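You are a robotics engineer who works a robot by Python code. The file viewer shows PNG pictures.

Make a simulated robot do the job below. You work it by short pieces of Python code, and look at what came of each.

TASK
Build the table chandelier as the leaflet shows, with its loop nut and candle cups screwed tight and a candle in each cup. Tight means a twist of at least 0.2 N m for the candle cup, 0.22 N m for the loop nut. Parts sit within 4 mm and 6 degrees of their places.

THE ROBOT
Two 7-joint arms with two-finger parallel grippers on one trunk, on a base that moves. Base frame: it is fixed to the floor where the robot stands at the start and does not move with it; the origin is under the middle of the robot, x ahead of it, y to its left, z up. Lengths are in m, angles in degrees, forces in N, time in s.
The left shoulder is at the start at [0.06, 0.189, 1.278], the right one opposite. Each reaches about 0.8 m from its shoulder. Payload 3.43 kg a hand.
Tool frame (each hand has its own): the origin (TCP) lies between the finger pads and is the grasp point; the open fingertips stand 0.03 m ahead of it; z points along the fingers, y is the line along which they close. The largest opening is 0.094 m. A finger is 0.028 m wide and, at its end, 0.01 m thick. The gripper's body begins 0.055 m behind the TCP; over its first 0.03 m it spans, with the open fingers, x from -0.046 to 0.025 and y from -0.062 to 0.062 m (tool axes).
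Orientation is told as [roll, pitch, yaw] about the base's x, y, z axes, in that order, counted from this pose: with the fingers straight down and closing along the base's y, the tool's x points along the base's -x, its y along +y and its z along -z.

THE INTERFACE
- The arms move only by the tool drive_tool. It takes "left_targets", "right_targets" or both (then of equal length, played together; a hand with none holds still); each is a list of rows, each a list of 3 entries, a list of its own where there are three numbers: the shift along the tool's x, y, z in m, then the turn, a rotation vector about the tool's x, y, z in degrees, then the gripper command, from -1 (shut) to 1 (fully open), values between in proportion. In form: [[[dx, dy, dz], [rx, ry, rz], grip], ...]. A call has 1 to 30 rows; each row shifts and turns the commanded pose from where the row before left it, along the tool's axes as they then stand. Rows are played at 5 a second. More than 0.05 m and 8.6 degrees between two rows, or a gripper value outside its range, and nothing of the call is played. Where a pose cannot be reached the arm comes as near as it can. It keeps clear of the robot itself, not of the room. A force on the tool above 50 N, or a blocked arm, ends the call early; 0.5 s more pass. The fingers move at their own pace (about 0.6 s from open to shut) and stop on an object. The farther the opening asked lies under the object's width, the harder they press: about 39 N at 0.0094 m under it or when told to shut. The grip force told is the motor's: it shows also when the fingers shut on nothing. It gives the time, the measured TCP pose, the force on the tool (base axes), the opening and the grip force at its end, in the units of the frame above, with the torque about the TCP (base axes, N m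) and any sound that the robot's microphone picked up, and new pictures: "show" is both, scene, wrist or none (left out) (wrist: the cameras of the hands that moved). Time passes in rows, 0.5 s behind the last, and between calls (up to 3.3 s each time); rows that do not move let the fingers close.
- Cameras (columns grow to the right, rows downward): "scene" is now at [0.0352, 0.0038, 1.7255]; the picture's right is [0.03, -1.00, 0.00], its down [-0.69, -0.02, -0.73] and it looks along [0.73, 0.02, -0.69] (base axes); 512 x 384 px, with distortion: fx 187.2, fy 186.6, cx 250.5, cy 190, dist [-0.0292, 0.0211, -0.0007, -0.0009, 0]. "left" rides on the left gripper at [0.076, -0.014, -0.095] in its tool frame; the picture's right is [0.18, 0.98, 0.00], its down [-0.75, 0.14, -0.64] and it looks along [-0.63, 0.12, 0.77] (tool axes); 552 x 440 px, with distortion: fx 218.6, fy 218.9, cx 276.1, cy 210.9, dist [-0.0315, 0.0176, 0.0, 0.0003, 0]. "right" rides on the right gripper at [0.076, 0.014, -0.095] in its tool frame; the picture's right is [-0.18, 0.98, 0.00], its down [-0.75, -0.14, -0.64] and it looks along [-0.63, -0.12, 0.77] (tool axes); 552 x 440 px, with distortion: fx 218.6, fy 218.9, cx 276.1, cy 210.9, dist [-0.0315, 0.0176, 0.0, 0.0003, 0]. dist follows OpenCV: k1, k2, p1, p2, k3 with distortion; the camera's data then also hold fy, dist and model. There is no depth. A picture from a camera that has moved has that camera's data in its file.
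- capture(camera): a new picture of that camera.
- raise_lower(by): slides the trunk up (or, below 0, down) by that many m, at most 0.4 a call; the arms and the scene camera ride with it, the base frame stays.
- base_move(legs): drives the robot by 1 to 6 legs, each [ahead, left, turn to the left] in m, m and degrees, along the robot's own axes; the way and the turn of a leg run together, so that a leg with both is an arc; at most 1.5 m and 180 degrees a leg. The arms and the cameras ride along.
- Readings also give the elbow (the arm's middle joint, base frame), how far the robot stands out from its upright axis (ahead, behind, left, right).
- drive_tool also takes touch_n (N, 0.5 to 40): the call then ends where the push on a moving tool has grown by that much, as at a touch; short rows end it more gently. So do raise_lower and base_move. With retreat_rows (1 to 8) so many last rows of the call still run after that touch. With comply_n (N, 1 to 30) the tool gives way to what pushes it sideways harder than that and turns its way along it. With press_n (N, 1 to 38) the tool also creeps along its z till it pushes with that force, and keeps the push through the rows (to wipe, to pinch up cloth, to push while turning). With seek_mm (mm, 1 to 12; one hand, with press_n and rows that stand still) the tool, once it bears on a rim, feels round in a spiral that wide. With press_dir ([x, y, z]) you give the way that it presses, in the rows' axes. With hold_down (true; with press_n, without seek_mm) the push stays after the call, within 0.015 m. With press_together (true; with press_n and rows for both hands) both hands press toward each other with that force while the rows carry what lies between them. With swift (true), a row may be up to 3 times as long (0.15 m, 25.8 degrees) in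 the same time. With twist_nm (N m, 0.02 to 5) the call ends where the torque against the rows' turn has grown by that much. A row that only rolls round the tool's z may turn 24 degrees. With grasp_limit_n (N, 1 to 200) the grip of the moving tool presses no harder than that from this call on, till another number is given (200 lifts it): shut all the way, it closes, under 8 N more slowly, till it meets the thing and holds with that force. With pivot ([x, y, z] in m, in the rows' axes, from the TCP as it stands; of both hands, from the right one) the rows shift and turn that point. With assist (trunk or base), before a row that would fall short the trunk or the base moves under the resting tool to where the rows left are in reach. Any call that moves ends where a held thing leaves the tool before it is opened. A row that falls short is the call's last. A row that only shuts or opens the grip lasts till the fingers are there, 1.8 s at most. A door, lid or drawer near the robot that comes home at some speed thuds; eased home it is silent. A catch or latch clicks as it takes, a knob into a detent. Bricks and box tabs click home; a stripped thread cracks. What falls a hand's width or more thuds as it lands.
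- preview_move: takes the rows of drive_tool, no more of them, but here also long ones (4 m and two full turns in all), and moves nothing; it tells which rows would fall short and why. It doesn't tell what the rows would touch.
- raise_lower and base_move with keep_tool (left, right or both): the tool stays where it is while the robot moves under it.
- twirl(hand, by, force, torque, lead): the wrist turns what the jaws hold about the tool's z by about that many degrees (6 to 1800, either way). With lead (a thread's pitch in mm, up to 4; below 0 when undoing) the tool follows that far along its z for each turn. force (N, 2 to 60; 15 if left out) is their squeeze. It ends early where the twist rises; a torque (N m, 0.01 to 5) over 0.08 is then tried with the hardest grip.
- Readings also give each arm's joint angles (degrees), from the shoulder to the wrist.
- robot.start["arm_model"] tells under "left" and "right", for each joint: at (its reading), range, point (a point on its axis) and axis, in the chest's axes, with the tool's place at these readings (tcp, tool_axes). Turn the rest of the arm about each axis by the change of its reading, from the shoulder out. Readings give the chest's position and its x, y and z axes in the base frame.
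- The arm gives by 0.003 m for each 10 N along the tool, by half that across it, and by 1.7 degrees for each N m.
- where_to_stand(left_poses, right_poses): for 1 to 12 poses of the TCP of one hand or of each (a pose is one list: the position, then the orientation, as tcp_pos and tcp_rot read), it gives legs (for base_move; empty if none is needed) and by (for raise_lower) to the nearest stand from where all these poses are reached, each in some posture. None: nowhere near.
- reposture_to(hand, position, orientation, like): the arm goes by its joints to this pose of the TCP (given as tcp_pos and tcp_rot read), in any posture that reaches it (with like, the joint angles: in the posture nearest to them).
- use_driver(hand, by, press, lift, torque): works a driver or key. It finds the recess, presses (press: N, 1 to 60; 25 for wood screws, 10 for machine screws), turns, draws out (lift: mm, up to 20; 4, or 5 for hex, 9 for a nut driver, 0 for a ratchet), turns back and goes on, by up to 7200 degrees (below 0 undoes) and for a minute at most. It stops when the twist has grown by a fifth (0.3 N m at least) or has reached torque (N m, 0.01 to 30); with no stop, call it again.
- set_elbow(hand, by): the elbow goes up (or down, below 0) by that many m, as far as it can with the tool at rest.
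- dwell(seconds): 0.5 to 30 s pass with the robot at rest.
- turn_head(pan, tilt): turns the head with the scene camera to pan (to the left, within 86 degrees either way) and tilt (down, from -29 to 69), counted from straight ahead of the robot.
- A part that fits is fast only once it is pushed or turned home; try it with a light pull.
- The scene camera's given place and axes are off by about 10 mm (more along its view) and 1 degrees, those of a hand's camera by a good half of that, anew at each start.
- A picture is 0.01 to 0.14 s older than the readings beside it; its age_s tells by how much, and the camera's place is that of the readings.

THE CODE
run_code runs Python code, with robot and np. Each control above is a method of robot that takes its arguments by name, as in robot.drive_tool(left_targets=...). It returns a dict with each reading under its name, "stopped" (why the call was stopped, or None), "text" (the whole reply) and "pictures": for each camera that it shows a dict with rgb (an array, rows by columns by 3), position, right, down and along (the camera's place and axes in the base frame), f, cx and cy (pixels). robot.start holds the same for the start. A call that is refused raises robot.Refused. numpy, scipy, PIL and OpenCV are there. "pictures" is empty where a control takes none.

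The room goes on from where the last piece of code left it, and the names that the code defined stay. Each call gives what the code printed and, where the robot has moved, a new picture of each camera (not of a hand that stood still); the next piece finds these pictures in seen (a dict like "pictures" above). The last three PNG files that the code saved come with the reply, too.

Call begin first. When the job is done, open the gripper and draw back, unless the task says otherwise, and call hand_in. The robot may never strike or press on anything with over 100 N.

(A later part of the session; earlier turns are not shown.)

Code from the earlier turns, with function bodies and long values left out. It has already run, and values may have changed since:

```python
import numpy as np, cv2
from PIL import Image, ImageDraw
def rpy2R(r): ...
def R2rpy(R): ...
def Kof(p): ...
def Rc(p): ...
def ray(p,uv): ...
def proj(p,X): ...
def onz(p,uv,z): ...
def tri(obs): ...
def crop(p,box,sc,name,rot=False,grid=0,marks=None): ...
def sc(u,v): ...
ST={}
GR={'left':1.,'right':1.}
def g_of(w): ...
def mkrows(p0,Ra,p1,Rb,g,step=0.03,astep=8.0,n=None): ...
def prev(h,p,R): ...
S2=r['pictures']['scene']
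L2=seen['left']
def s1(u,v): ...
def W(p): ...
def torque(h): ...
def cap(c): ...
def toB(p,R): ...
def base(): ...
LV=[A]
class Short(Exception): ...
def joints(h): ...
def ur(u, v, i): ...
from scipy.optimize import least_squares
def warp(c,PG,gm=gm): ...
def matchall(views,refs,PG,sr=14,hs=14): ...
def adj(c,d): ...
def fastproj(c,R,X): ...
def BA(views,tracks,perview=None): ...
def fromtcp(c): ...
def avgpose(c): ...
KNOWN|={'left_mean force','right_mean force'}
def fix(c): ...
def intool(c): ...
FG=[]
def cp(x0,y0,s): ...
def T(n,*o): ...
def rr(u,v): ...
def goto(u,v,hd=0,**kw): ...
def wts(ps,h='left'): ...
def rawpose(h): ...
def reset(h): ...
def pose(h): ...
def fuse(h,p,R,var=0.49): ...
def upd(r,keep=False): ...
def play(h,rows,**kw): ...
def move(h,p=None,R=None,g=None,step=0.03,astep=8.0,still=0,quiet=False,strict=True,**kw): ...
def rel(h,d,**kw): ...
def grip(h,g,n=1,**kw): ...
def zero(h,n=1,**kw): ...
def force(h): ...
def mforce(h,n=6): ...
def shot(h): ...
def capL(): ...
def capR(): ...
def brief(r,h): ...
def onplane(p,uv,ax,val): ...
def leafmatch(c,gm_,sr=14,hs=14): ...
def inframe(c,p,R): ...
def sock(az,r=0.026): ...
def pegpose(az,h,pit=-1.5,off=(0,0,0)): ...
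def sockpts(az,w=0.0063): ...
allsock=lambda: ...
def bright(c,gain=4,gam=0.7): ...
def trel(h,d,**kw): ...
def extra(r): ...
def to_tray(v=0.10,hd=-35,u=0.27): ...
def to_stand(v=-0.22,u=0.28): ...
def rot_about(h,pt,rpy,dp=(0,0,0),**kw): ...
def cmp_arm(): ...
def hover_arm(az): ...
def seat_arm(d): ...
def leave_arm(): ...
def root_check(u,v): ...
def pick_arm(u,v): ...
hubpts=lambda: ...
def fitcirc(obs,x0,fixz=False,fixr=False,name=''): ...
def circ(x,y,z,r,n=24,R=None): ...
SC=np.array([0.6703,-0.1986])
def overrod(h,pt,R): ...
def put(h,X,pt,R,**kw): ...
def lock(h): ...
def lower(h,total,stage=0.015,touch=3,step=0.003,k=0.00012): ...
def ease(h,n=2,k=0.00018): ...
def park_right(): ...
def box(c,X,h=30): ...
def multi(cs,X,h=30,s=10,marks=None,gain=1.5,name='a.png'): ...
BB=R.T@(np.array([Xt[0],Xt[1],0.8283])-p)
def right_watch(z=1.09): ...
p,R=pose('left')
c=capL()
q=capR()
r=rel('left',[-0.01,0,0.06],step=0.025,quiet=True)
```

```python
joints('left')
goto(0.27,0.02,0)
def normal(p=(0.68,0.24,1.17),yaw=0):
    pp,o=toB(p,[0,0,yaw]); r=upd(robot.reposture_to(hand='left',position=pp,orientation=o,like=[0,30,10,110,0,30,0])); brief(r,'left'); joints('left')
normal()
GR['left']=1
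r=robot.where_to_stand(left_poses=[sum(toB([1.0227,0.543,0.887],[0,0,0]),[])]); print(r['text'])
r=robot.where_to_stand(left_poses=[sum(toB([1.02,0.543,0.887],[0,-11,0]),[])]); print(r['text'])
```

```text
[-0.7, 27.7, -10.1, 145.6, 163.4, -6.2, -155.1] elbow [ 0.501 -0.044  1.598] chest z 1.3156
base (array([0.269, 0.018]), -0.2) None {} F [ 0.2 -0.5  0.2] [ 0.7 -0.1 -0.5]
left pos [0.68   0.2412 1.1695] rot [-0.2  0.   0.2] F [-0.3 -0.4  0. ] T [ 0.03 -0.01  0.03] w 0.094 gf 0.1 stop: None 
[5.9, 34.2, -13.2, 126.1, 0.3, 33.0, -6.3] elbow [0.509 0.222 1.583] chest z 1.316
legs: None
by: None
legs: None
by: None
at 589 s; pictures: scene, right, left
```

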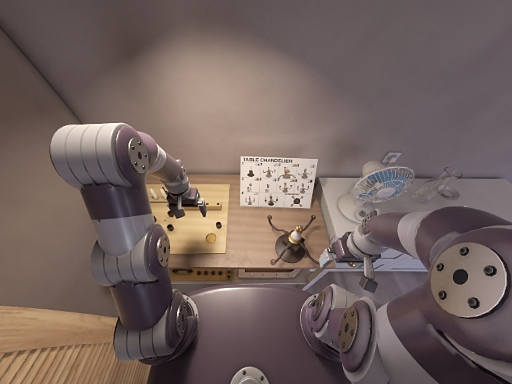

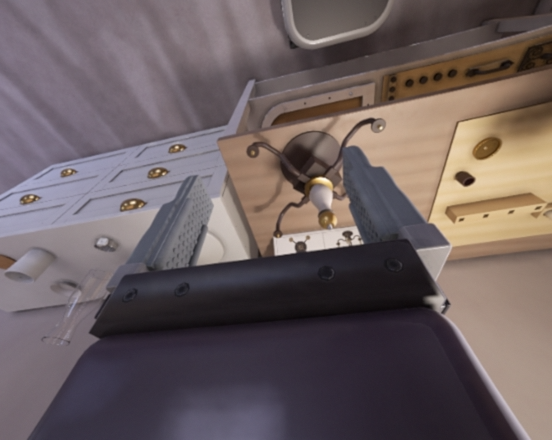

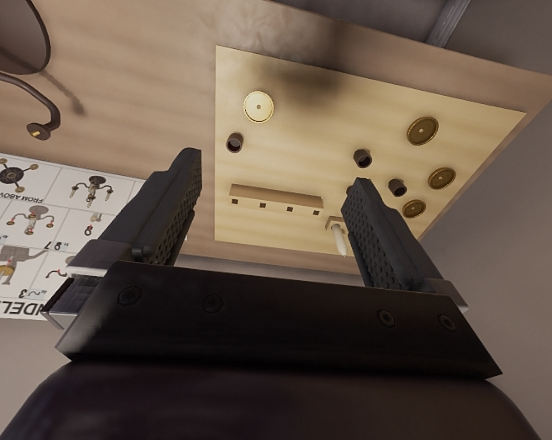

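```python
r=goto(0.27,0.18,0,touch_n=8)
r=goto(0.27,0.19,-42,touch_n=8)
r=goto(0.282,0.195,-42,touch_n=8); print(ST['stands out'])
r=move('left',[0.84,0.40,1.05],[0,-10,15]); 
r=upd(robot.raise_lower(by=-0.11,keep_tool='both')); joints('left')
r=move('left',[0.98,0.52,1.0],[0,-15,15],still=2); joints('left'); V1=capL()
LP=np.array([1.0227,0.5432,0.86])
a,=multi([V1],LP,h=45,s=10,marks=[[1.0227,0.5432,0.883],[1.0227,0.5432,0.828]])
```

```text
base (array([0.263, 0.183]), 0.3) None {} F [ 0.3  0.2 -0.3] [ 0.2  0.7 -0.1]
base (array([0.273, 0.185]), -38.4) stopped in leg 1: the robot was blocked (the scanner: something stands in the base's way); the commanded pose is now the measured one {'stops so far': 1} F [-0.   0.6  0. ] [ 0.2 -0.2  0.3]
base (array([0.273, 0.185]), -38.4) stopped in leg 1: the robot was blocked (the scanner: something stands in the base's way); the commanded pose is now the measured one {'stops so far': 2} F [ 0.3  0.2 -0.2] [0.2 0.9 0. ]
[0.46, 0.255, 0.287, 0.331]
left pos [0.8398 0.4021 1.0504] rot [-0.2 -9.9 15. ] F [ 0.1  0.1 -0.5] T [ 0.01 -0.   -0.01] w 0.094 gf 0.1 stop: None {'stops so far': 2}
[53.3, 42.9, -7.8, 118.5, 0.6, 16.6, -0.4] elbow [0.659 0.357 1.482] chest z 1.2527
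left pos [0.9785 0.5202 1.0002] rot [ -0.1 -14.7  14.9] Fm [ 0.6  0.3 -0.5] T [0.01 0.01 0.  ] w 0.094 gf 0.1 stop: None {'stops so far': 2}
[61.8, 72.5, -13.1, 72.0, 3.9, 34.1, -11.4] elbow [0.72  0.417 1.352] chest z 1.2526
at 611 s; pictures: scene, right, left, a.png
```

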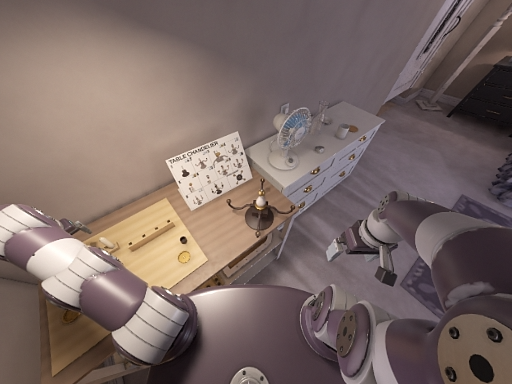

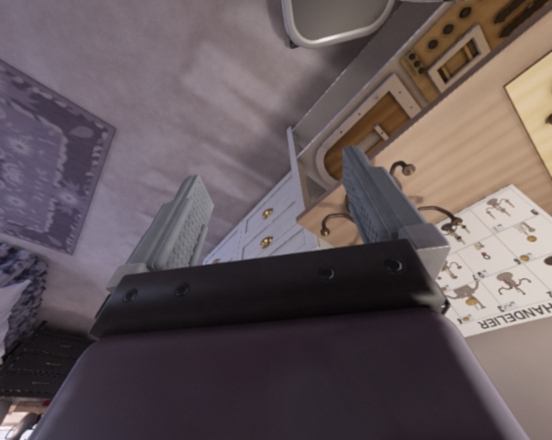

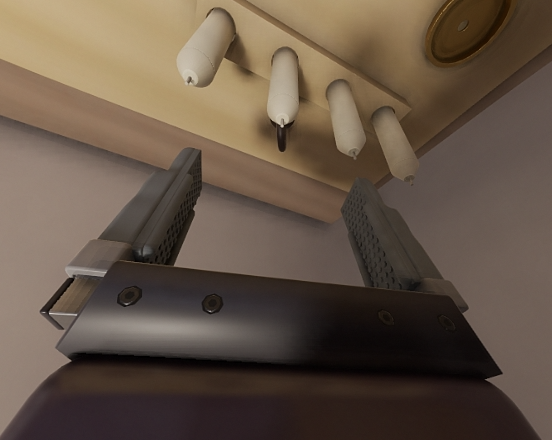

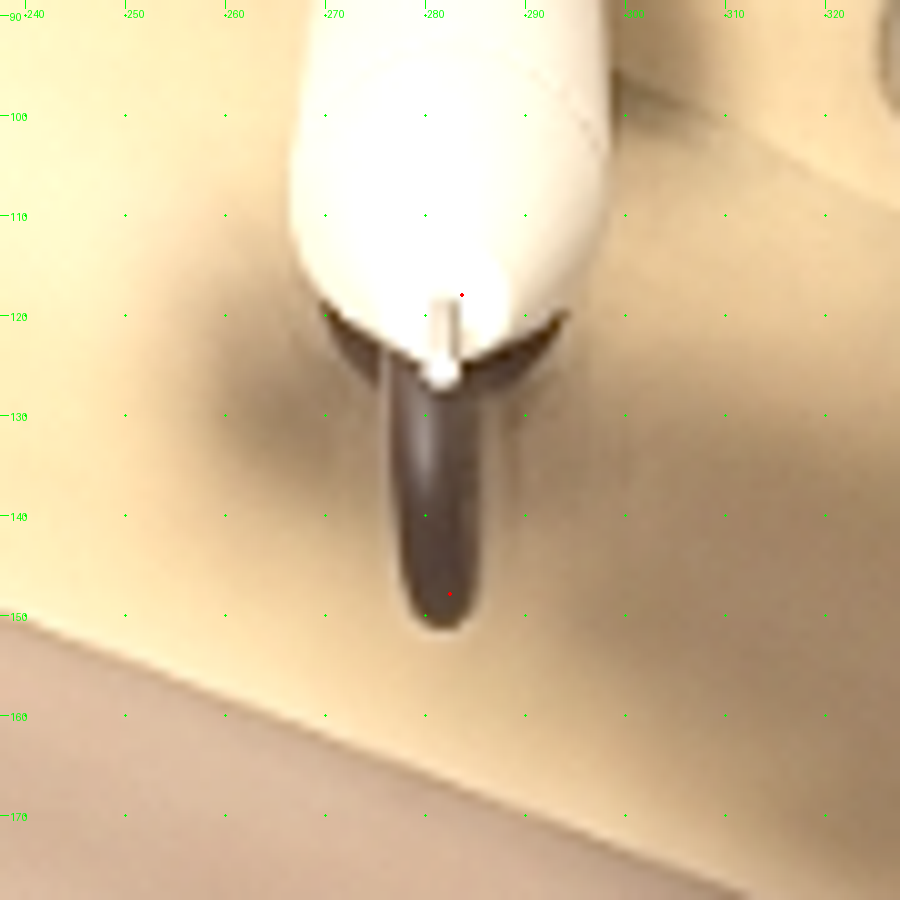

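```python
KNOWN.add('stops so far')
r=move('left',[0.99,0.48,1.0],[-10,-18,70],still=2,strict=False); joints('left'); V2=capL()
a,b=multi([V1,V2],LP,h=40,s=9,marks=[[1.0227,0.5432,0.883],[1.0227,0.5432,0.828]],gain=1.5)
t=intool(V2)
for k in[(113,262),(55,350),(451,294),(502,375)]: print(k,onplane(t,k,0,0.025),onplane(t,k,2,-0.055))
```

```text
left pos [0.9905 0.4796 1.0001] rot [-10.2 -18.1  70.1] Fm [-0.3 -0.2  0.1] T [ 0.02 -0.02  0.03] w 0.094 gf 0.0 stop: None 
[53.8, 68.2, -9.6, 77.7, -19.7, 25.7, 69.7] elbow [0.729 0.378 1.37 ] chest z 1.2539
(113, 262) [ 0.025  -0.0468 -0.0568] [ 0.0222 -0.0484 -0.055 ]
(55, 350) [ 0.025  -0.0463 -0.0752] [-0.0479 -0.0894 -0.055 ]
(451, 294) [ 0.025   0.0466 -0.0557] [ 0.024   0.0479 -0.055 ]
(502, 375) [ 0.025   0.0453 -0.0753] [-0.0489  0.1391 -0.055 ]
at 613 s; pictures: scene, left, a.png
```

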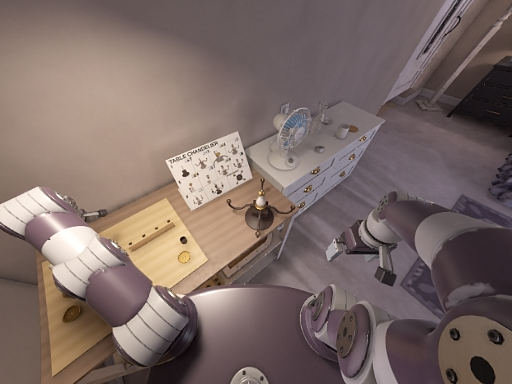

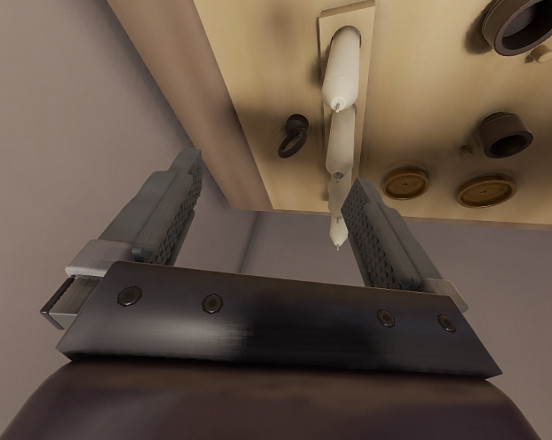

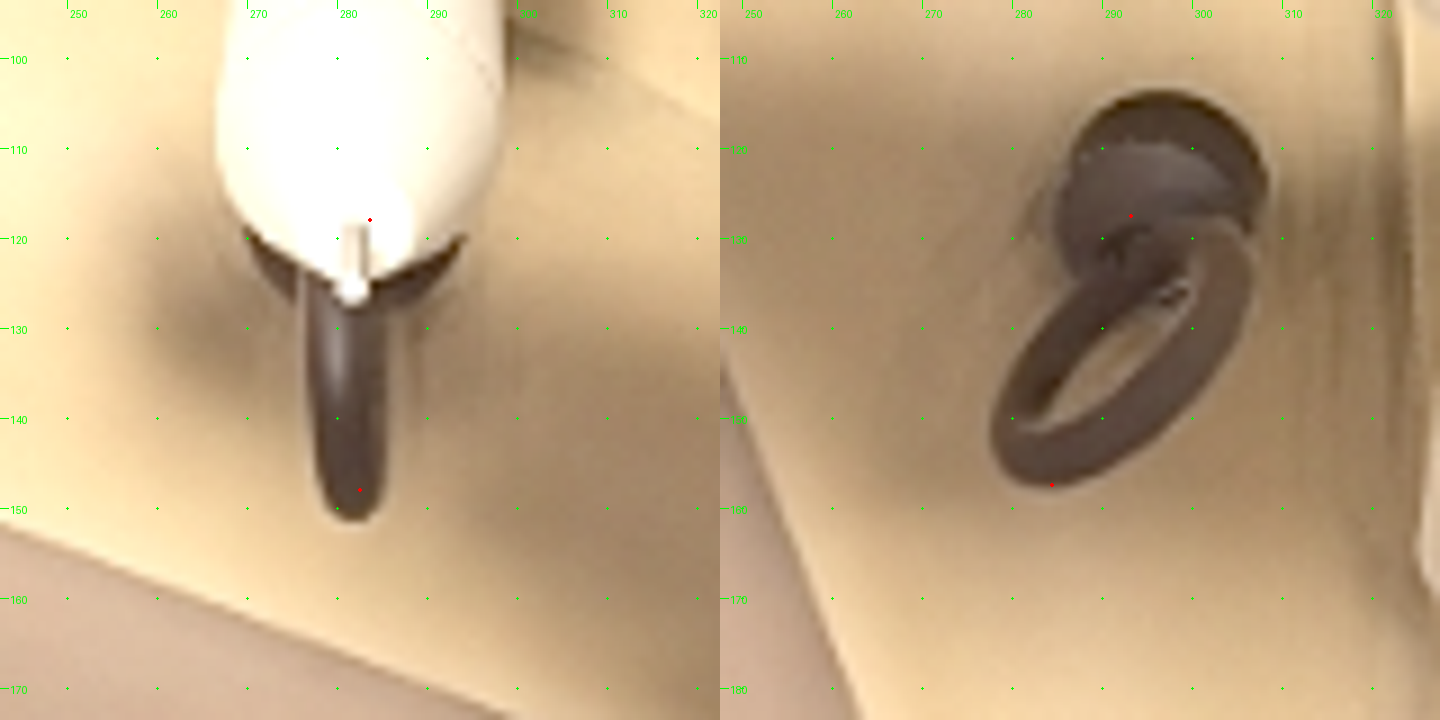

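```python
def ringpts(x,n=200):
    t=np.linspace(0,2*np.pi,n);e=np.array([np.cos(x[4]),np.sin(x[4]),0]);return x[:3]+x[3]*(np.outer(np.cos(t),e)+np.outer(np.sin(t),[0,0,1]))
obs=[(V2,[b(*k) for k in[(1010,430),(1060,462),(1130,420),(1198,343),(1224,270),(1062,337),(1025,390)]]),(V1,[a(*k) for k in[(346,320),(348,400),(351,470),(353,490)]])]
def f(x):
    P=ringpts(x,1500);return np.array([np.min(np.linalg.norm(fastproj(c,Rc(c),P)-uv,axis=1)) for c,pts in obs for uv in pts])
s=least_squares(f,[1.019,0.541,0.865,0.015,0.44],x_scale=[.001]*4+[.02],diff_step=None,method='trf'); print(s.x,np.degrees(s.x[4]),s.fun.round(2))
bs=fitcirc([(V2,[b(*k) for k in[(1163,90),(1268,185),(1075,150),(1230,112),(1105,107)]])],[1.019,0.541,0.8283,0.012],fixz=True,name='base')
RING=s.x
a,b=multi([V1,V2],LP,h=40,s=9,marks=np.vstack([ringpts(s.x,25),circ(*bs)]))
```

```text
[1.0172 0.5369 0.8669 0.0174 0.5625] 32.228172752653194 [0.08 0.18 0.09 0.09 0.03 0.05 0.01 0.12 0.32 0.02 0.42]
base [1.0167 0.5381 0.8283 0.0134] rms mm 0.04
at 613 s; pictures: a.png
```

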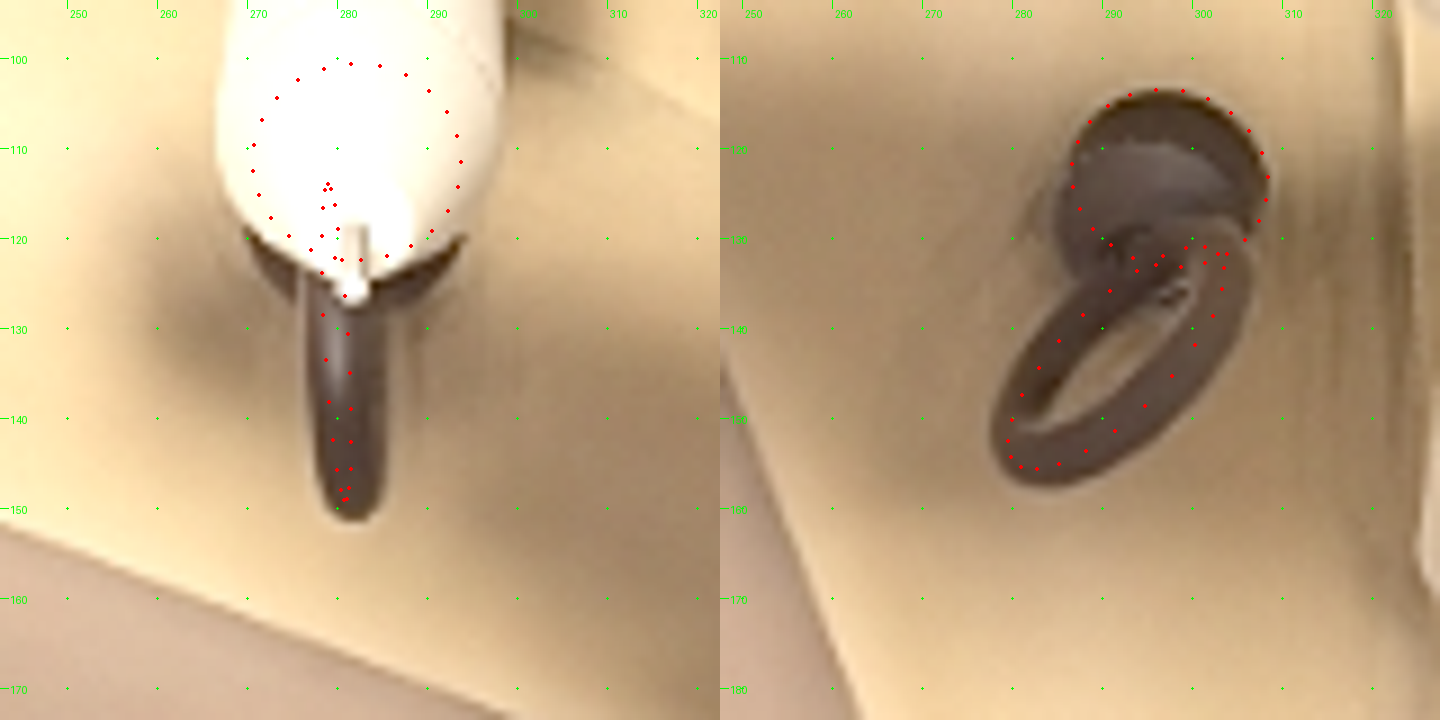

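```python
r=move('left',[0.99,0.52,1.0],[0,-15,28],g=g_of(0.026),quiet=True)
r=upd(robot.raise_lower(by=-0.055,keep_tool='left')); joints('left')
RL=rpy2R([0,-15,28]); e28=np.array([np.cos(np.radians(28)),np.sin(np.radians(28)),0]); TIP=np.array([0,0,0.03])
L0=np.array([1.017,0.5378,0.875])+0.001*e28
prev('left',L0-RL@TIP,RL)
r=put('left',L0+[0,0,0.06],TIP,RL,step=0.015,quiet=True)
r=put('left',L0+[0,0,0.022],TIP,RL,step=0.008,touch_n=2.5,still=2); c=capL(); joints('left')
crop(bright(c,1.5),(220,110,340,260),6,'a.png',grid=10,marks=proj(c,[[1.017,0.5378,0.8875],[1.017,0.5378,0.867]]))
```

```text
[59.7, 68.1, -13.2, 68.9, -2.8, 41.4, 8.8] elbow [0.718 0.402 1.323] chest z 1.1975
every row is in reach
left pos [1.0113 0.5343 0.9262] rot [  0. -15.  28.] Fm [ 0.4  0.2 -0.2] T [-0.02  0.01  0.02] w 0.0259 gf 0.1 stop: None 
[60.5, 82.0, -12.4, 53.0, -2.4, 42.3, 7.5] elbow [0.732 0.416 1.242] chest z 1.1975
at 620 s; pictures: scene, right, left, a.png
```

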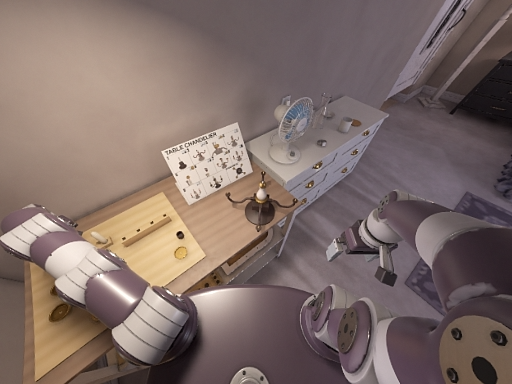

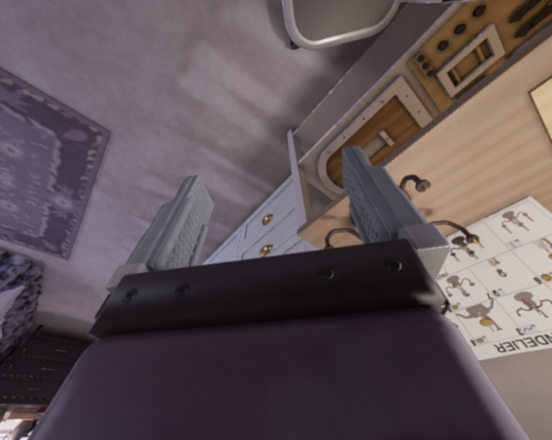

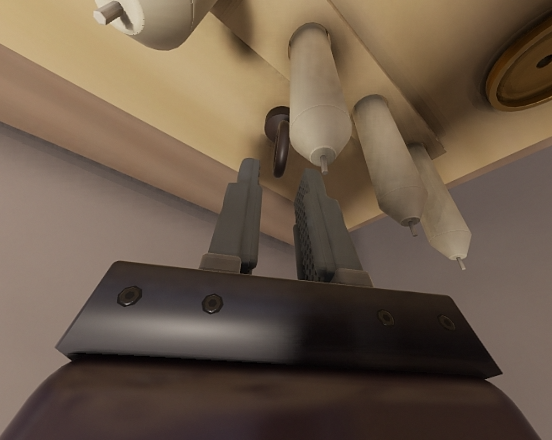

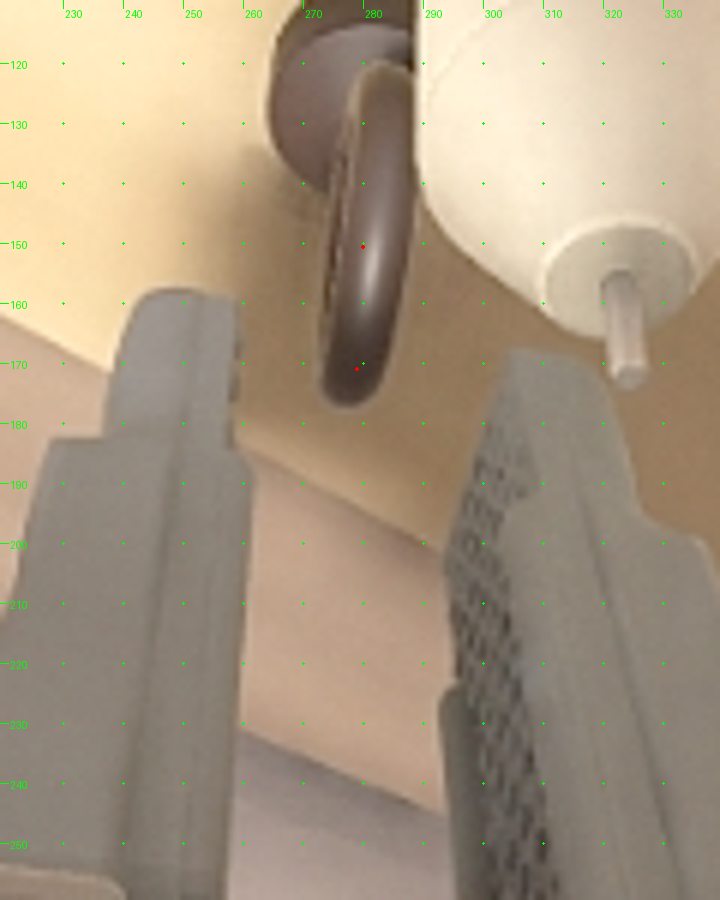

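```python
r=put('left',L0,TIP,RL,step=0.004,touch_n=2.5,still=2)
assert not r['stopped']
r=grip('left',-1,grasp_limit_n=30); r=zero('left',3); brief(r,'left'); c1=capL()
r=rel('left',[0,0,0.03],step=0.005,touch_n=5,still=2); c2=capL()
r=rel('left',[0,0,0.10],step=0.02,still=2); c3=capL()
Image.fromarray(np.hstack([np.array(crop(bright(k,2),(245,110,315,210),7,None,grid=10)) for k in(c1,c2,c3)])).save('a.png')
```

```text
left pos [1.0112 0.5343 0.904 ] rot [  0. -15.  28.] Fm [ 0.1 -0.   0.2] T [-0.02 -0.05 -0.03] w 0.0259 gf 0.0 stop: None 
left pos [1.0112 0.5342 0.9038] rot [ -0. -15.  28.] Fm [-0.1  0.1 -0.1] T [ 0.01 -0.03  0.01] w 0.0075 gf 31.3 stop: None 
left pos [1.0112 0.5342 0.9038] rot [ -0. -15.  28.] Fm [ 0.2 -0.1 -0. ] T [-0.01  0.   -0.01] w 0.0075 gf 31.3 stop: None 
left pos [1.0113 0.5341 0.9342] rot [ -0.1 -15.   28. ] Fm [ 0.3 -0.4 -1.1] T [-0.02  0.03  0.02] w 0.0075 gf 30.4 stop: None 
left pos [1.0091 0.5314 1.0338] rot [ -0.2 -15.   28. ] Fm [-0.3 -0.4 -0.8] T [-0.04  0.02 -0.01] w 0.0075 gf 31.3 stop: None
at 627 s; pictures: scene, left, a.png
```

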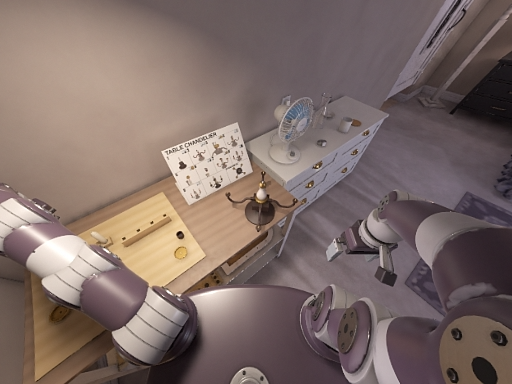

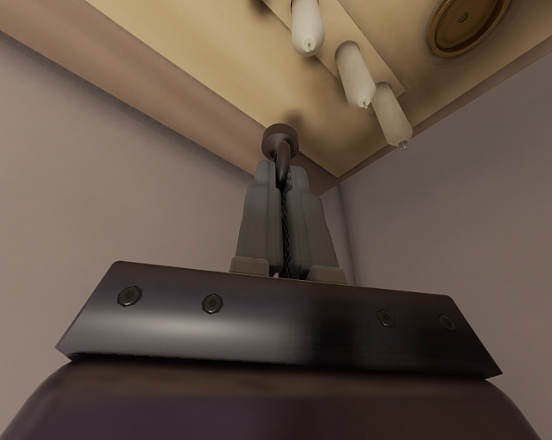

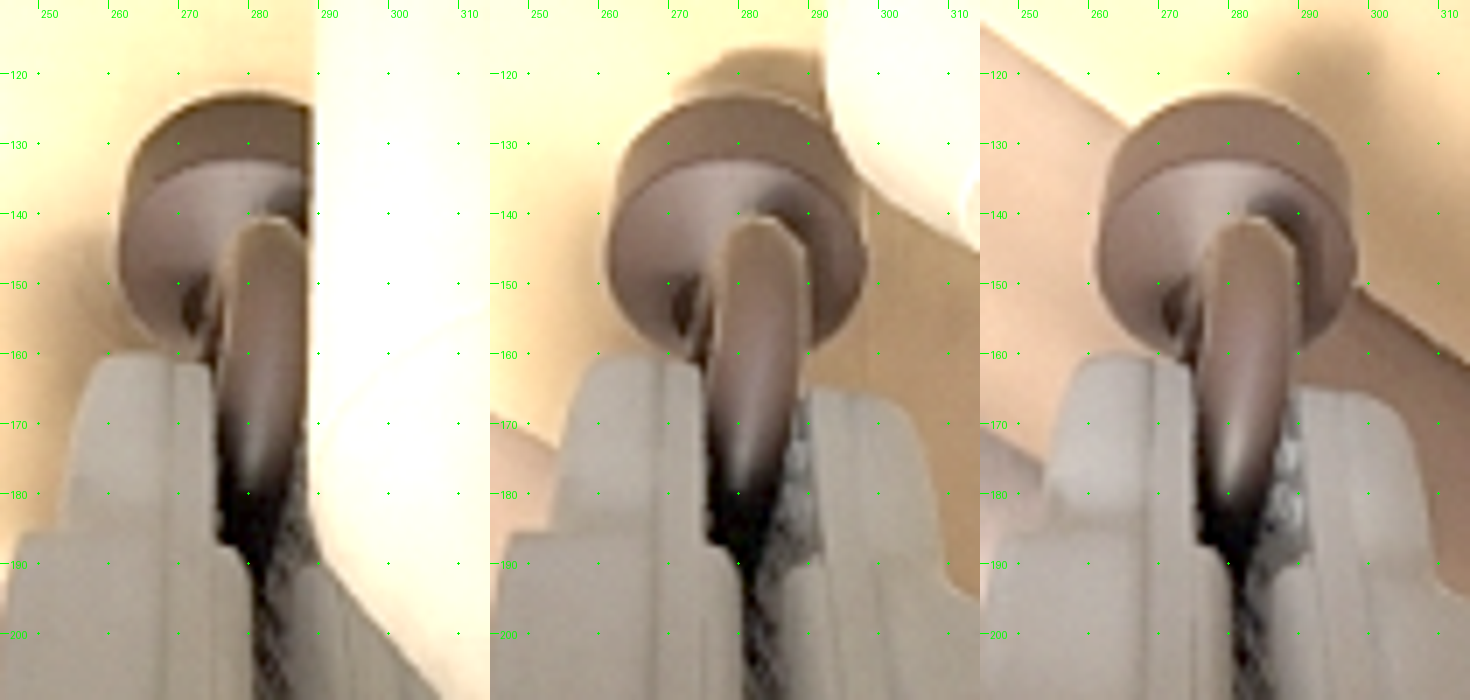

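```python
r=move('left',[0.86,0.36,1.03],RL,quiet=True)
r=upd(robot.raise_lower(by=0.10,keep_tool='left')); joints('left')
N0=np.array([0.82,0.32,0.875]); RL2=rpy2R([0,-15,10])
r=put('left',N0+[0,0,0.015],TIP,RL2,step=0.02,still=1); joints('left')
r=put('left',N0+[0,0,-0.004],TIP,RL2,step=0.002,touch_n=2.5,still=1); assert r['stopped']
r=grip('left',g_of(0.03))
r=rel('left',[0,0,0.03],step=0.01,touch_n=3,quiet=True)
r=move('left',[0.82,0.32,0.95],[0,0,10],still=2); V1=capL()
r=move('left',[0.82,0.30,0.96],[0,-15,100],still=2); V2=capL()
a,b=multi([V1,V2],[0.82,0.32,0.86],h=40,s=9,gain=1.7)
```

```text
[44.7, 44.3, 10.8, 106.3, -50.3, 7.0, 71.2] elbow [0.699 0.326 1.471] chest z 1.2933
left pos [0.8137 0.3173 0.9193] rot [  0.2 -15.    9.9] F [-0.2  0.3 -0.6] T [-0.01 -0.02  0.  ] w 0.0075 gf 31.5 stop: None 
[40.5, 25.8, 76.7, 62.1, -78.8, 2.3, 86.4] elbow [0.657 0.305 1.368] chest z 1.2934
left pos [0.813  0.3189 0.903 ] rot [  0.2 -15.   10. ] F [-0.3  0.2 -0.2] T [-0.03  0.01 -0.01] w 0.0075 gf 31.3 stop: stopped in row 10 (left hand): the force on the tool changed by as much as was asked; the commanded pose now lies on the row's line, as far along as the tool got 
left pos [0.812  0.3187 0.9034] rot [  0.2 -15.   10. ] Fm [ 0.5  0.1 -0.1] T [-0.01 -0.01  0.03] w 0.0303 gf 0.2 stop: None 
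left pos [0.8201 0.3203 0.9497] rot [-0.1 -0.  10. ] Fm [-0.8 -0.5  0.6] T [ 0.04 -0.01  0.02] w 0.0303 gf 0.0 stop: None 
left pos [0.8198 0.2999 0.9607] rot [ -0.1 -14.9 100.2] Fm [-0.1 -0.   0. ] T [-0.02 -0.01  0.  ] w 0.0303 gf 0.0 stop: None
at 643 s; pictures: scene, right, left, a.png
```

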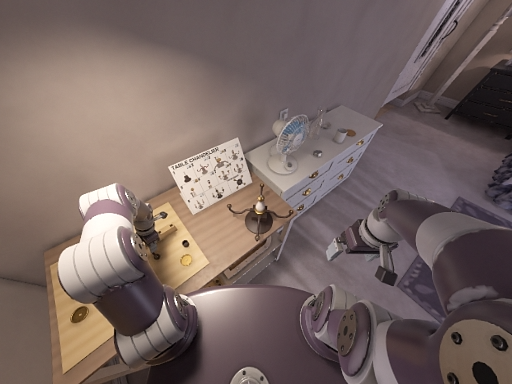

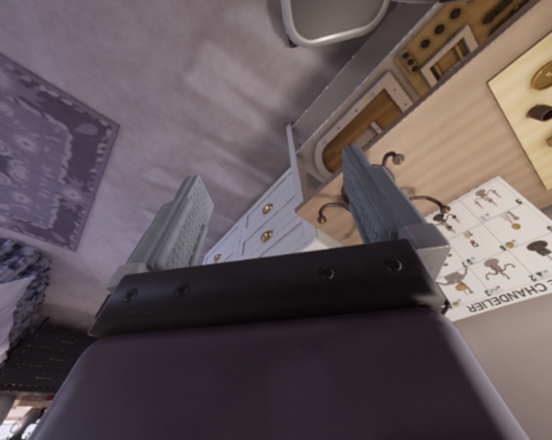

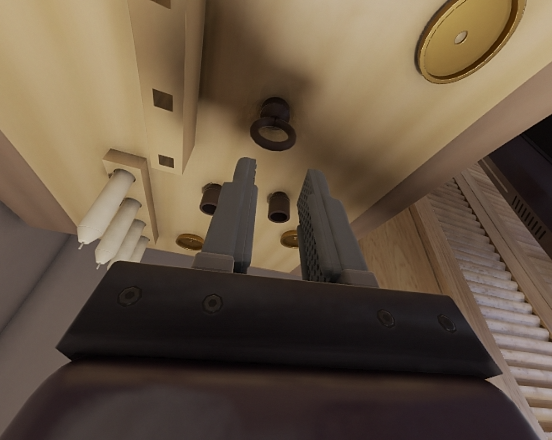

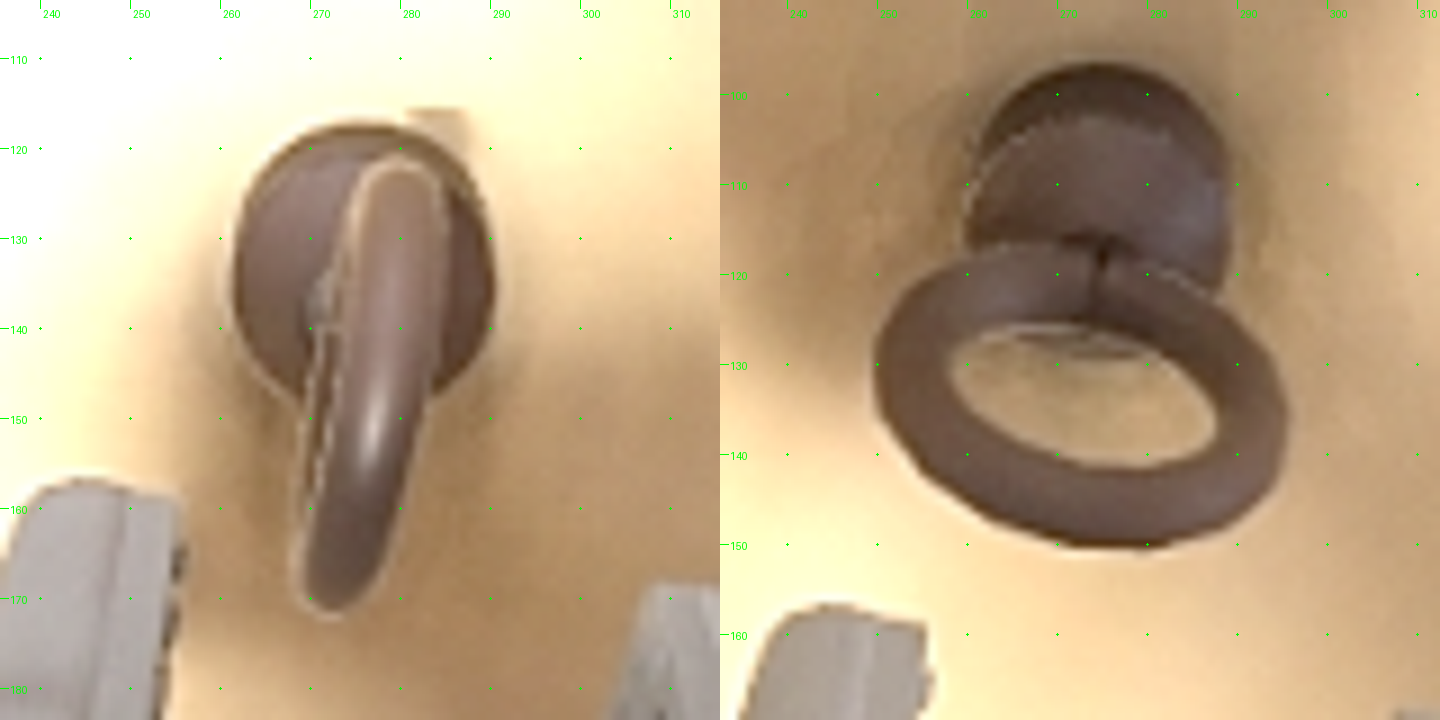

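```python
rim=fitcirc([(V1,[a(*k) for k in[(233,280),(496,292),(345,143),(262,185),(270,372),(460,370)]]),(V2,[b(*k) for k in[(1100,114),(964,220),(1232,240),(1010,140),(1190,150)]])],[0.82,0.32,0.84,0.0134],name='rim')
bot=fitcirc([(V1,[a(*k) for k in[(362,123),(430,143)]]),(V2,[b(*k) for k in[(1100,62),(1020,95),(1185,97)]])],[0.82,0.32,0.8283,0.0134],fixz=True,fixr=True,name='bottom')
obs=[(V2,[b(*k) for k in[(911,365),(1253,418),(1120,508),(1085,285),(960,445),(1200,330),(1220,478),(970,298)]]),(V1,[a(*k) for k in[(400,200),(395,300),(378,420),(352,540),(335,590)]])]
s=least_squares(f,[0.82,0.32,0.867,0.017,0.17],x_scale=[.001]*4+[.02]); print(s.x,np.degrees(s.x[4]),s.fun.round(2))
```

```text
rim [0.8205 0.3197 0.838  0.0138] rms mm 0.28
bottom [0.8207 0.3197 0.8283 0.0134] rms mm 0.15
[0.821  0.3197 0.8638 0.017  0.1847] 10.58430081827373 [0.63 0.25 0.12 0.19 0.88 0.37 0.39 0.52 0.29 0.07 0.19 0.15 1.47]
at 643 s; pictures: none, as the robot has not moved
```

```python
r=move('left',[0.8206,0.3197,0.95],[0,0,10],quiet=True,still=1); capL()
r=move('left',[0.8206,0.3197,0.915],[0,0,10],step=0.01,quiet=True,still=1); capL()
r=move('left',[0.8206,0.3197,0.882],[0,0,10],step=0.006,touch_n=2.5,still=2); c0=capL()
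r=grip('left',-1,grasp_limit_n=200); r=zero('left',3); brief(r,'left'); c1=capL(); joints('left')
r=rel('left',[0,0,0.04],step=0.008,touch_n=5,still=2); c2=capL()
p,R=c1['tcp']; NB=np.array([0,0,p[2]-0.8283]); print(NB)
pts=circ(0,0,NB[2],0.0134)
Image.fromarray(np.hstack([np.array(crop(bright(k,2),(245,125,315,225),7,None,grid=10,marks=proj(intool(k),pts))) for k in(c0,c1,c2)])).save('a.png')
```

```text
left pos [0.8206 0.3196 0.8817] rot [ 0.1 -0.  10. ] Fm [-0.1  0.4 -0.1] T [-0.02  0.03  0.05] w 0.0303 gf 0.0 stop: None 
left pos [0.8205 0.3195 0.8815] rot [ 0.1 -0.1  9.9] Fm [-0.4  0.8  3.8] T [-0.04 -0.06  0.01] w 0.0074 gf 39.2 stop: None 
left pos [0.8205 0.3195 0.8815] rot [ 0.1 -0.1  9.9] Fm [-0.6  1.7  8.6] T [-0.02 -0.02 -0.01] w 0.0078 gf 38.8 stop: None 
[41.8, 52.7, 42.7, 70.2, -1.3, 14.2, 7.9] elbow [0.721 0.313 1.344] chest z 1.2957
left pos [0.8206 0.3196 0.9217] rot [ 0.2 -0.1  9.9] Fm [ 0.2  0.2 -0.1] T [-0.03  0.01 -0.02] w 0.0078 gf 38.9 stop: None 
[0.     0.     0.0534]
at 652 s; pictures: scene, left, a.png
```

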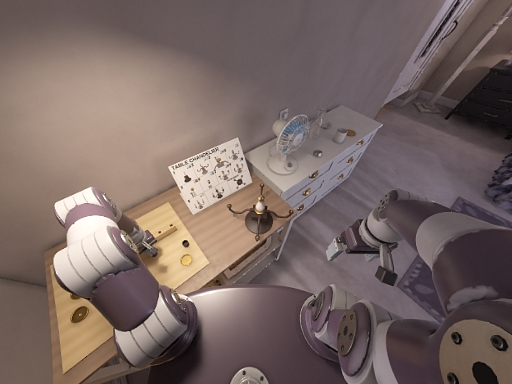

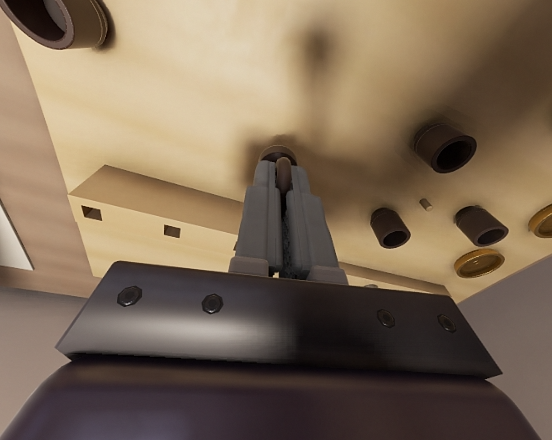

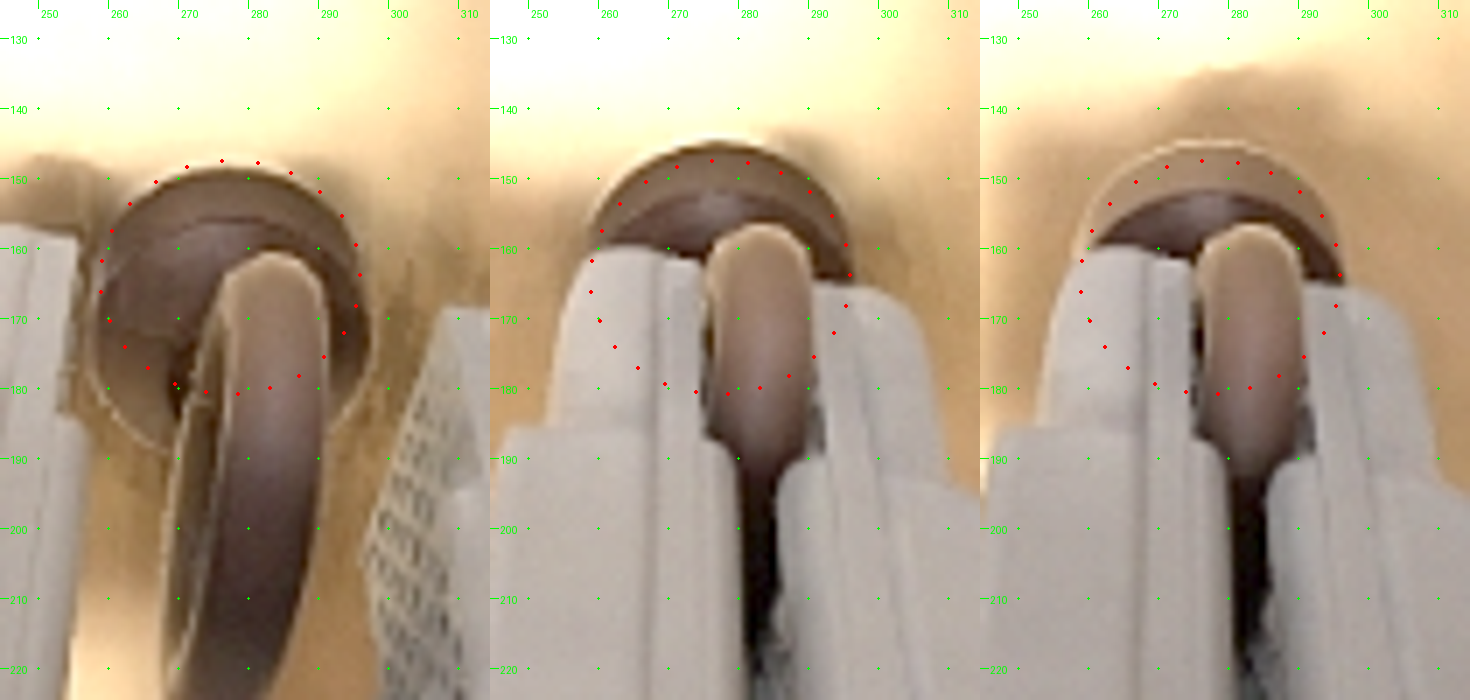

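```python
r=move('left',[0.8206,0.3197,0.895],[0,0,10],step=0.01,quiet=True)
r=move('left',[0.8206,0.3197,0.878],[0,0,10],step=0.002,touch_n=2.5,still=1)
r=grip('left',g_of(0.03)); c0=capL()
r=move('left',[0.8206,0.3197,0.8885],[0,0,10],step=0.004,still=2); c1=capL()
pts=circ(0.8206,0.3197,0.8283,0.0134)
Image.fromarray(np.hstack([np.array(crop(bright(k,2),(245,125,315,225),7,None,grid=10,marks=proj(k,pts))) for k in(c0,c1)])).save('a.png')
```

```text
left pos [0.8194 0.3191 0.8839] rot [-0.1 -0.1 10.3] F [ 0.   0.4 -0.1] T [ 0.01 -0.03  0.03] w 0.0078 gf 38.4 stop: stopped in row 8 (left hand): the force on the tool changed by as much as was asked; the commanded pose now lies on the row's line, as far along as the tool got 
left pos [0.8201 0.3197 0.8836] rot [-0.1 -0.1 10.3] Fm [ 0.3  0.3 -0.3] T [-0.02  0.02 -0.02] w 0.0297 gf 0.1 stop: None 
left pos [0.8208 0.3199 0.8886] rot [-0. -0. 10.] Fm [-0.4 -0.4  0.1] T [ 0.06  0.   -0.01] w 0.0297 gf 0.0 stop: None
at 657 s; pictures: scene, left, a.png
```

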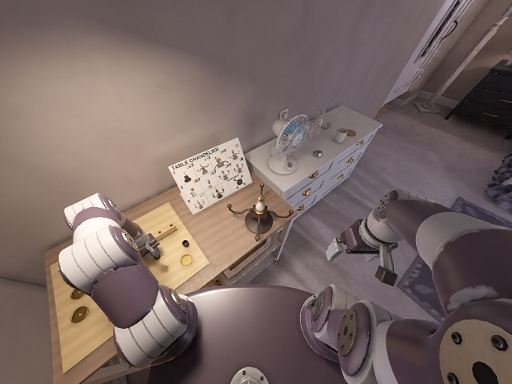

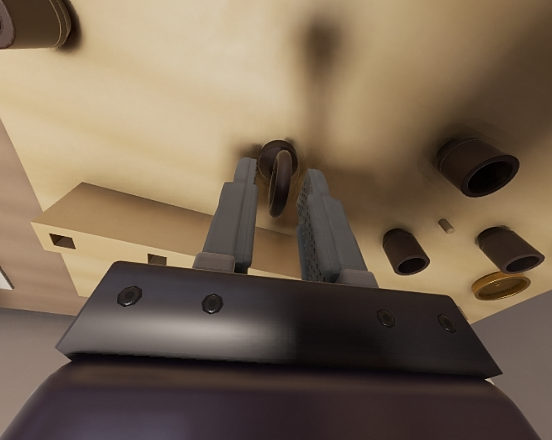

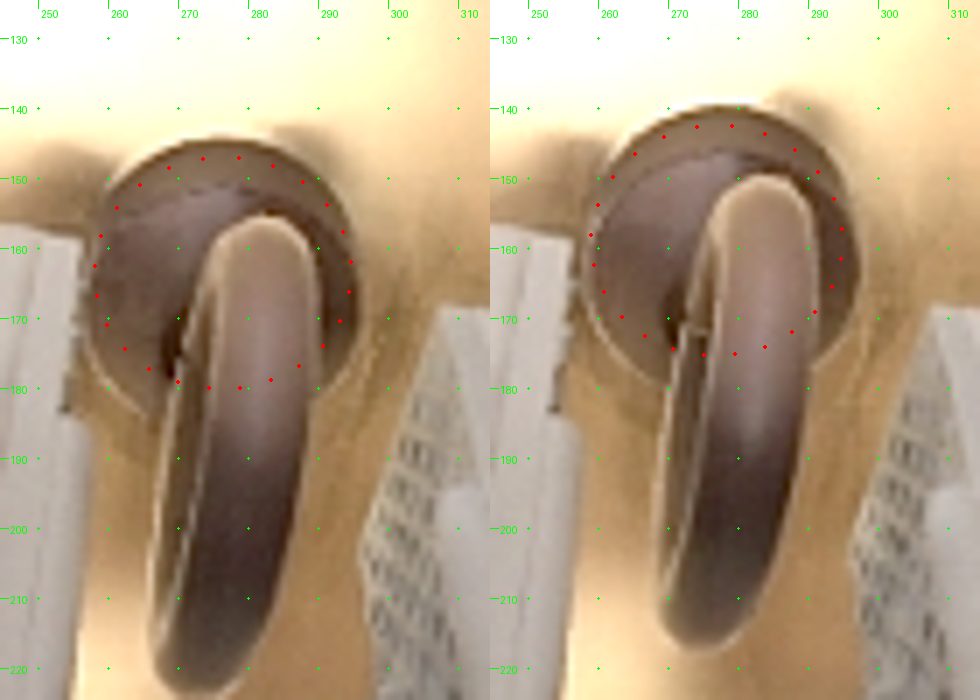

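```python
r=move('left',[0.8206,0.3197,0.93],[0,0,10],step=0.01,quiet=True,still=1); V1=capL()
r=move('left',[0.8206,0.3197,0.93],[0,0,100],still=2); V2=capL()
a,b=multi([V1,V2],[0.82,0.32,0.855],h=40,s=9,gain=1.7,marks=circ(0.8206,0.3197,0.8385,0.0136))
```

```text
left pos [0.8205 0.3188 0.9302] rot [  0.1   0.1 100. ] Fm [-0.3  0.1 -0.3] T [0.01 0.01 0.02] w 0.0297 gf 0.0 stop: None
at 661 s; pictures: scene, left, a.png
```

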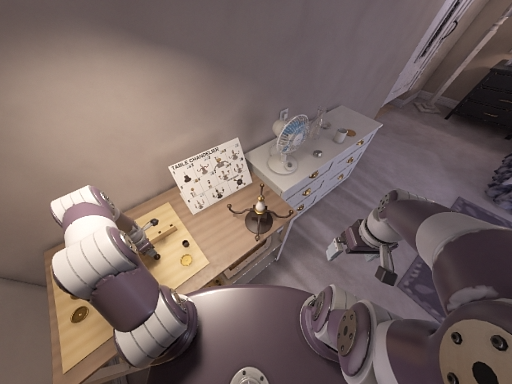

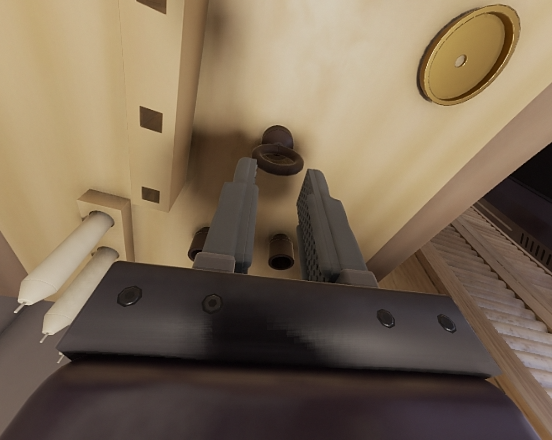

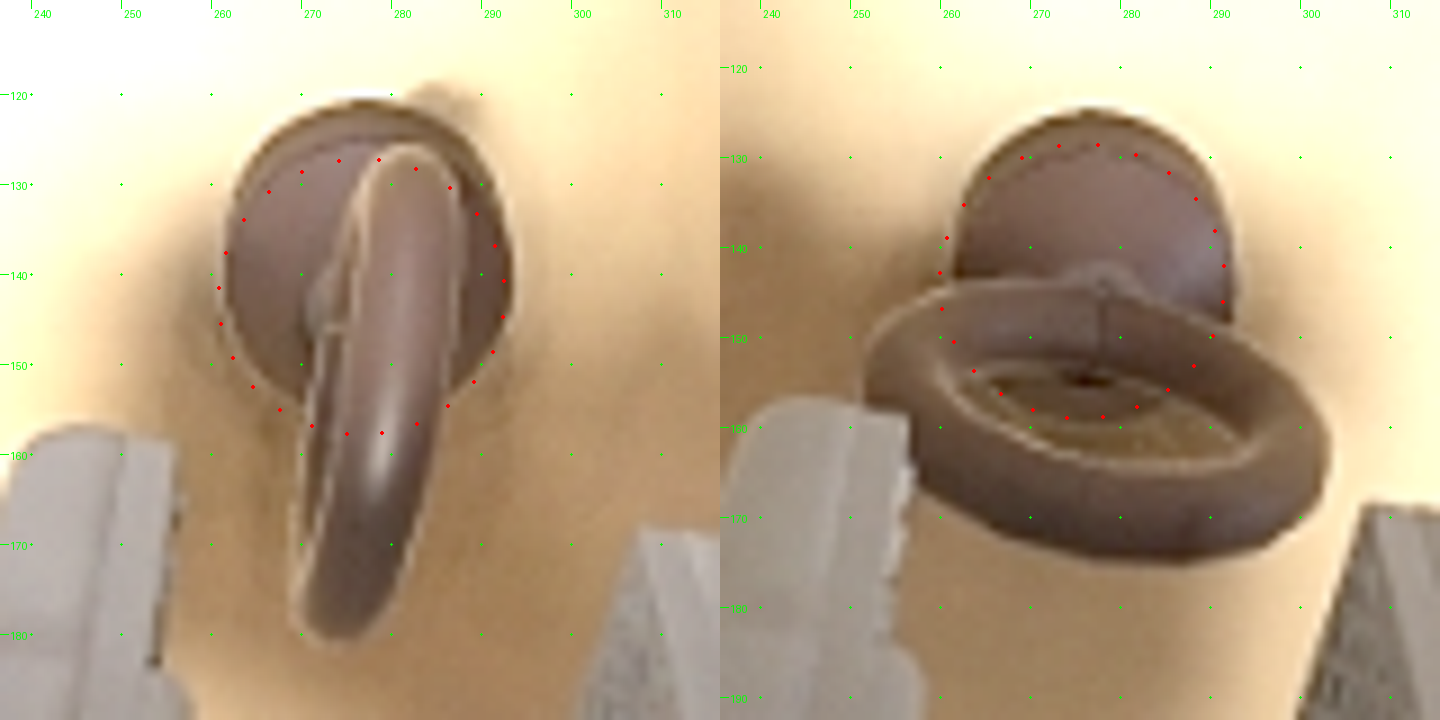

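```python
NA=np.array([0.8191,0.3196])
r=move('left',[*NA,0.93],[0,0,10],quiet=True,still=1); capL()
r=move('left',[*NA,0.889],[0,0,10],step=0.006,touch_n=2.5,still=2); c0=capL()
r=grip('left',-1); r=zero('left',3); brief(r,'left'); c1=capL()
r=rel('left',[0,0,0.04],step=0.008,touch_n=5,still=2); c2=capL()
p,R=c1['tcp']; NB=np.array([0,0,p[2]-0.8283]); print(NB)
pts=circ(0,0,NB[2],0.0134)
Image.fromarray(np.hstack([np.array(crop(bright(k,2),(245,125,315,225),7,None,grid=10,marks=proj(intool(k),pts))) for k in(c0,c1,c2)])).save('a.png')
```

```text
left pos [0.8189 0.3193 0.889 ] rot [-0.  0. 10.] Fm [-0.1  0.  -0. ] T [-0.04 -0.02 -0.02] w 0.0297 gf 0.1 stop: None 
left pos [0.8189 0.3197 0.8891] rot [ 0.1  0.  10. ] Fm [0.1 0.  0.1] T [ 0.03 -0.01  0.  ] w 0.0072 gf 38.8 stop: None 
left pos [0.8189 0.3197 0.8891] rot [ 0.1  0.  10. ] Fm [ 0.1 -0.1  0. ] T [0.02 0.   0.  ] w 0.0072 gf 38.9 stop: None 
left pos [0.8192 0.3196 0.929 ] rot [ 0.2 -0.  10. ] Fm [-0.  -0.2 -0.8] T [ 0.01 -0.02  0.  ] w 0.0072 gf 38.9 stop: None 
[0.     0.     0.0608]
at 670 s; pictures: scene, left, a.png
```

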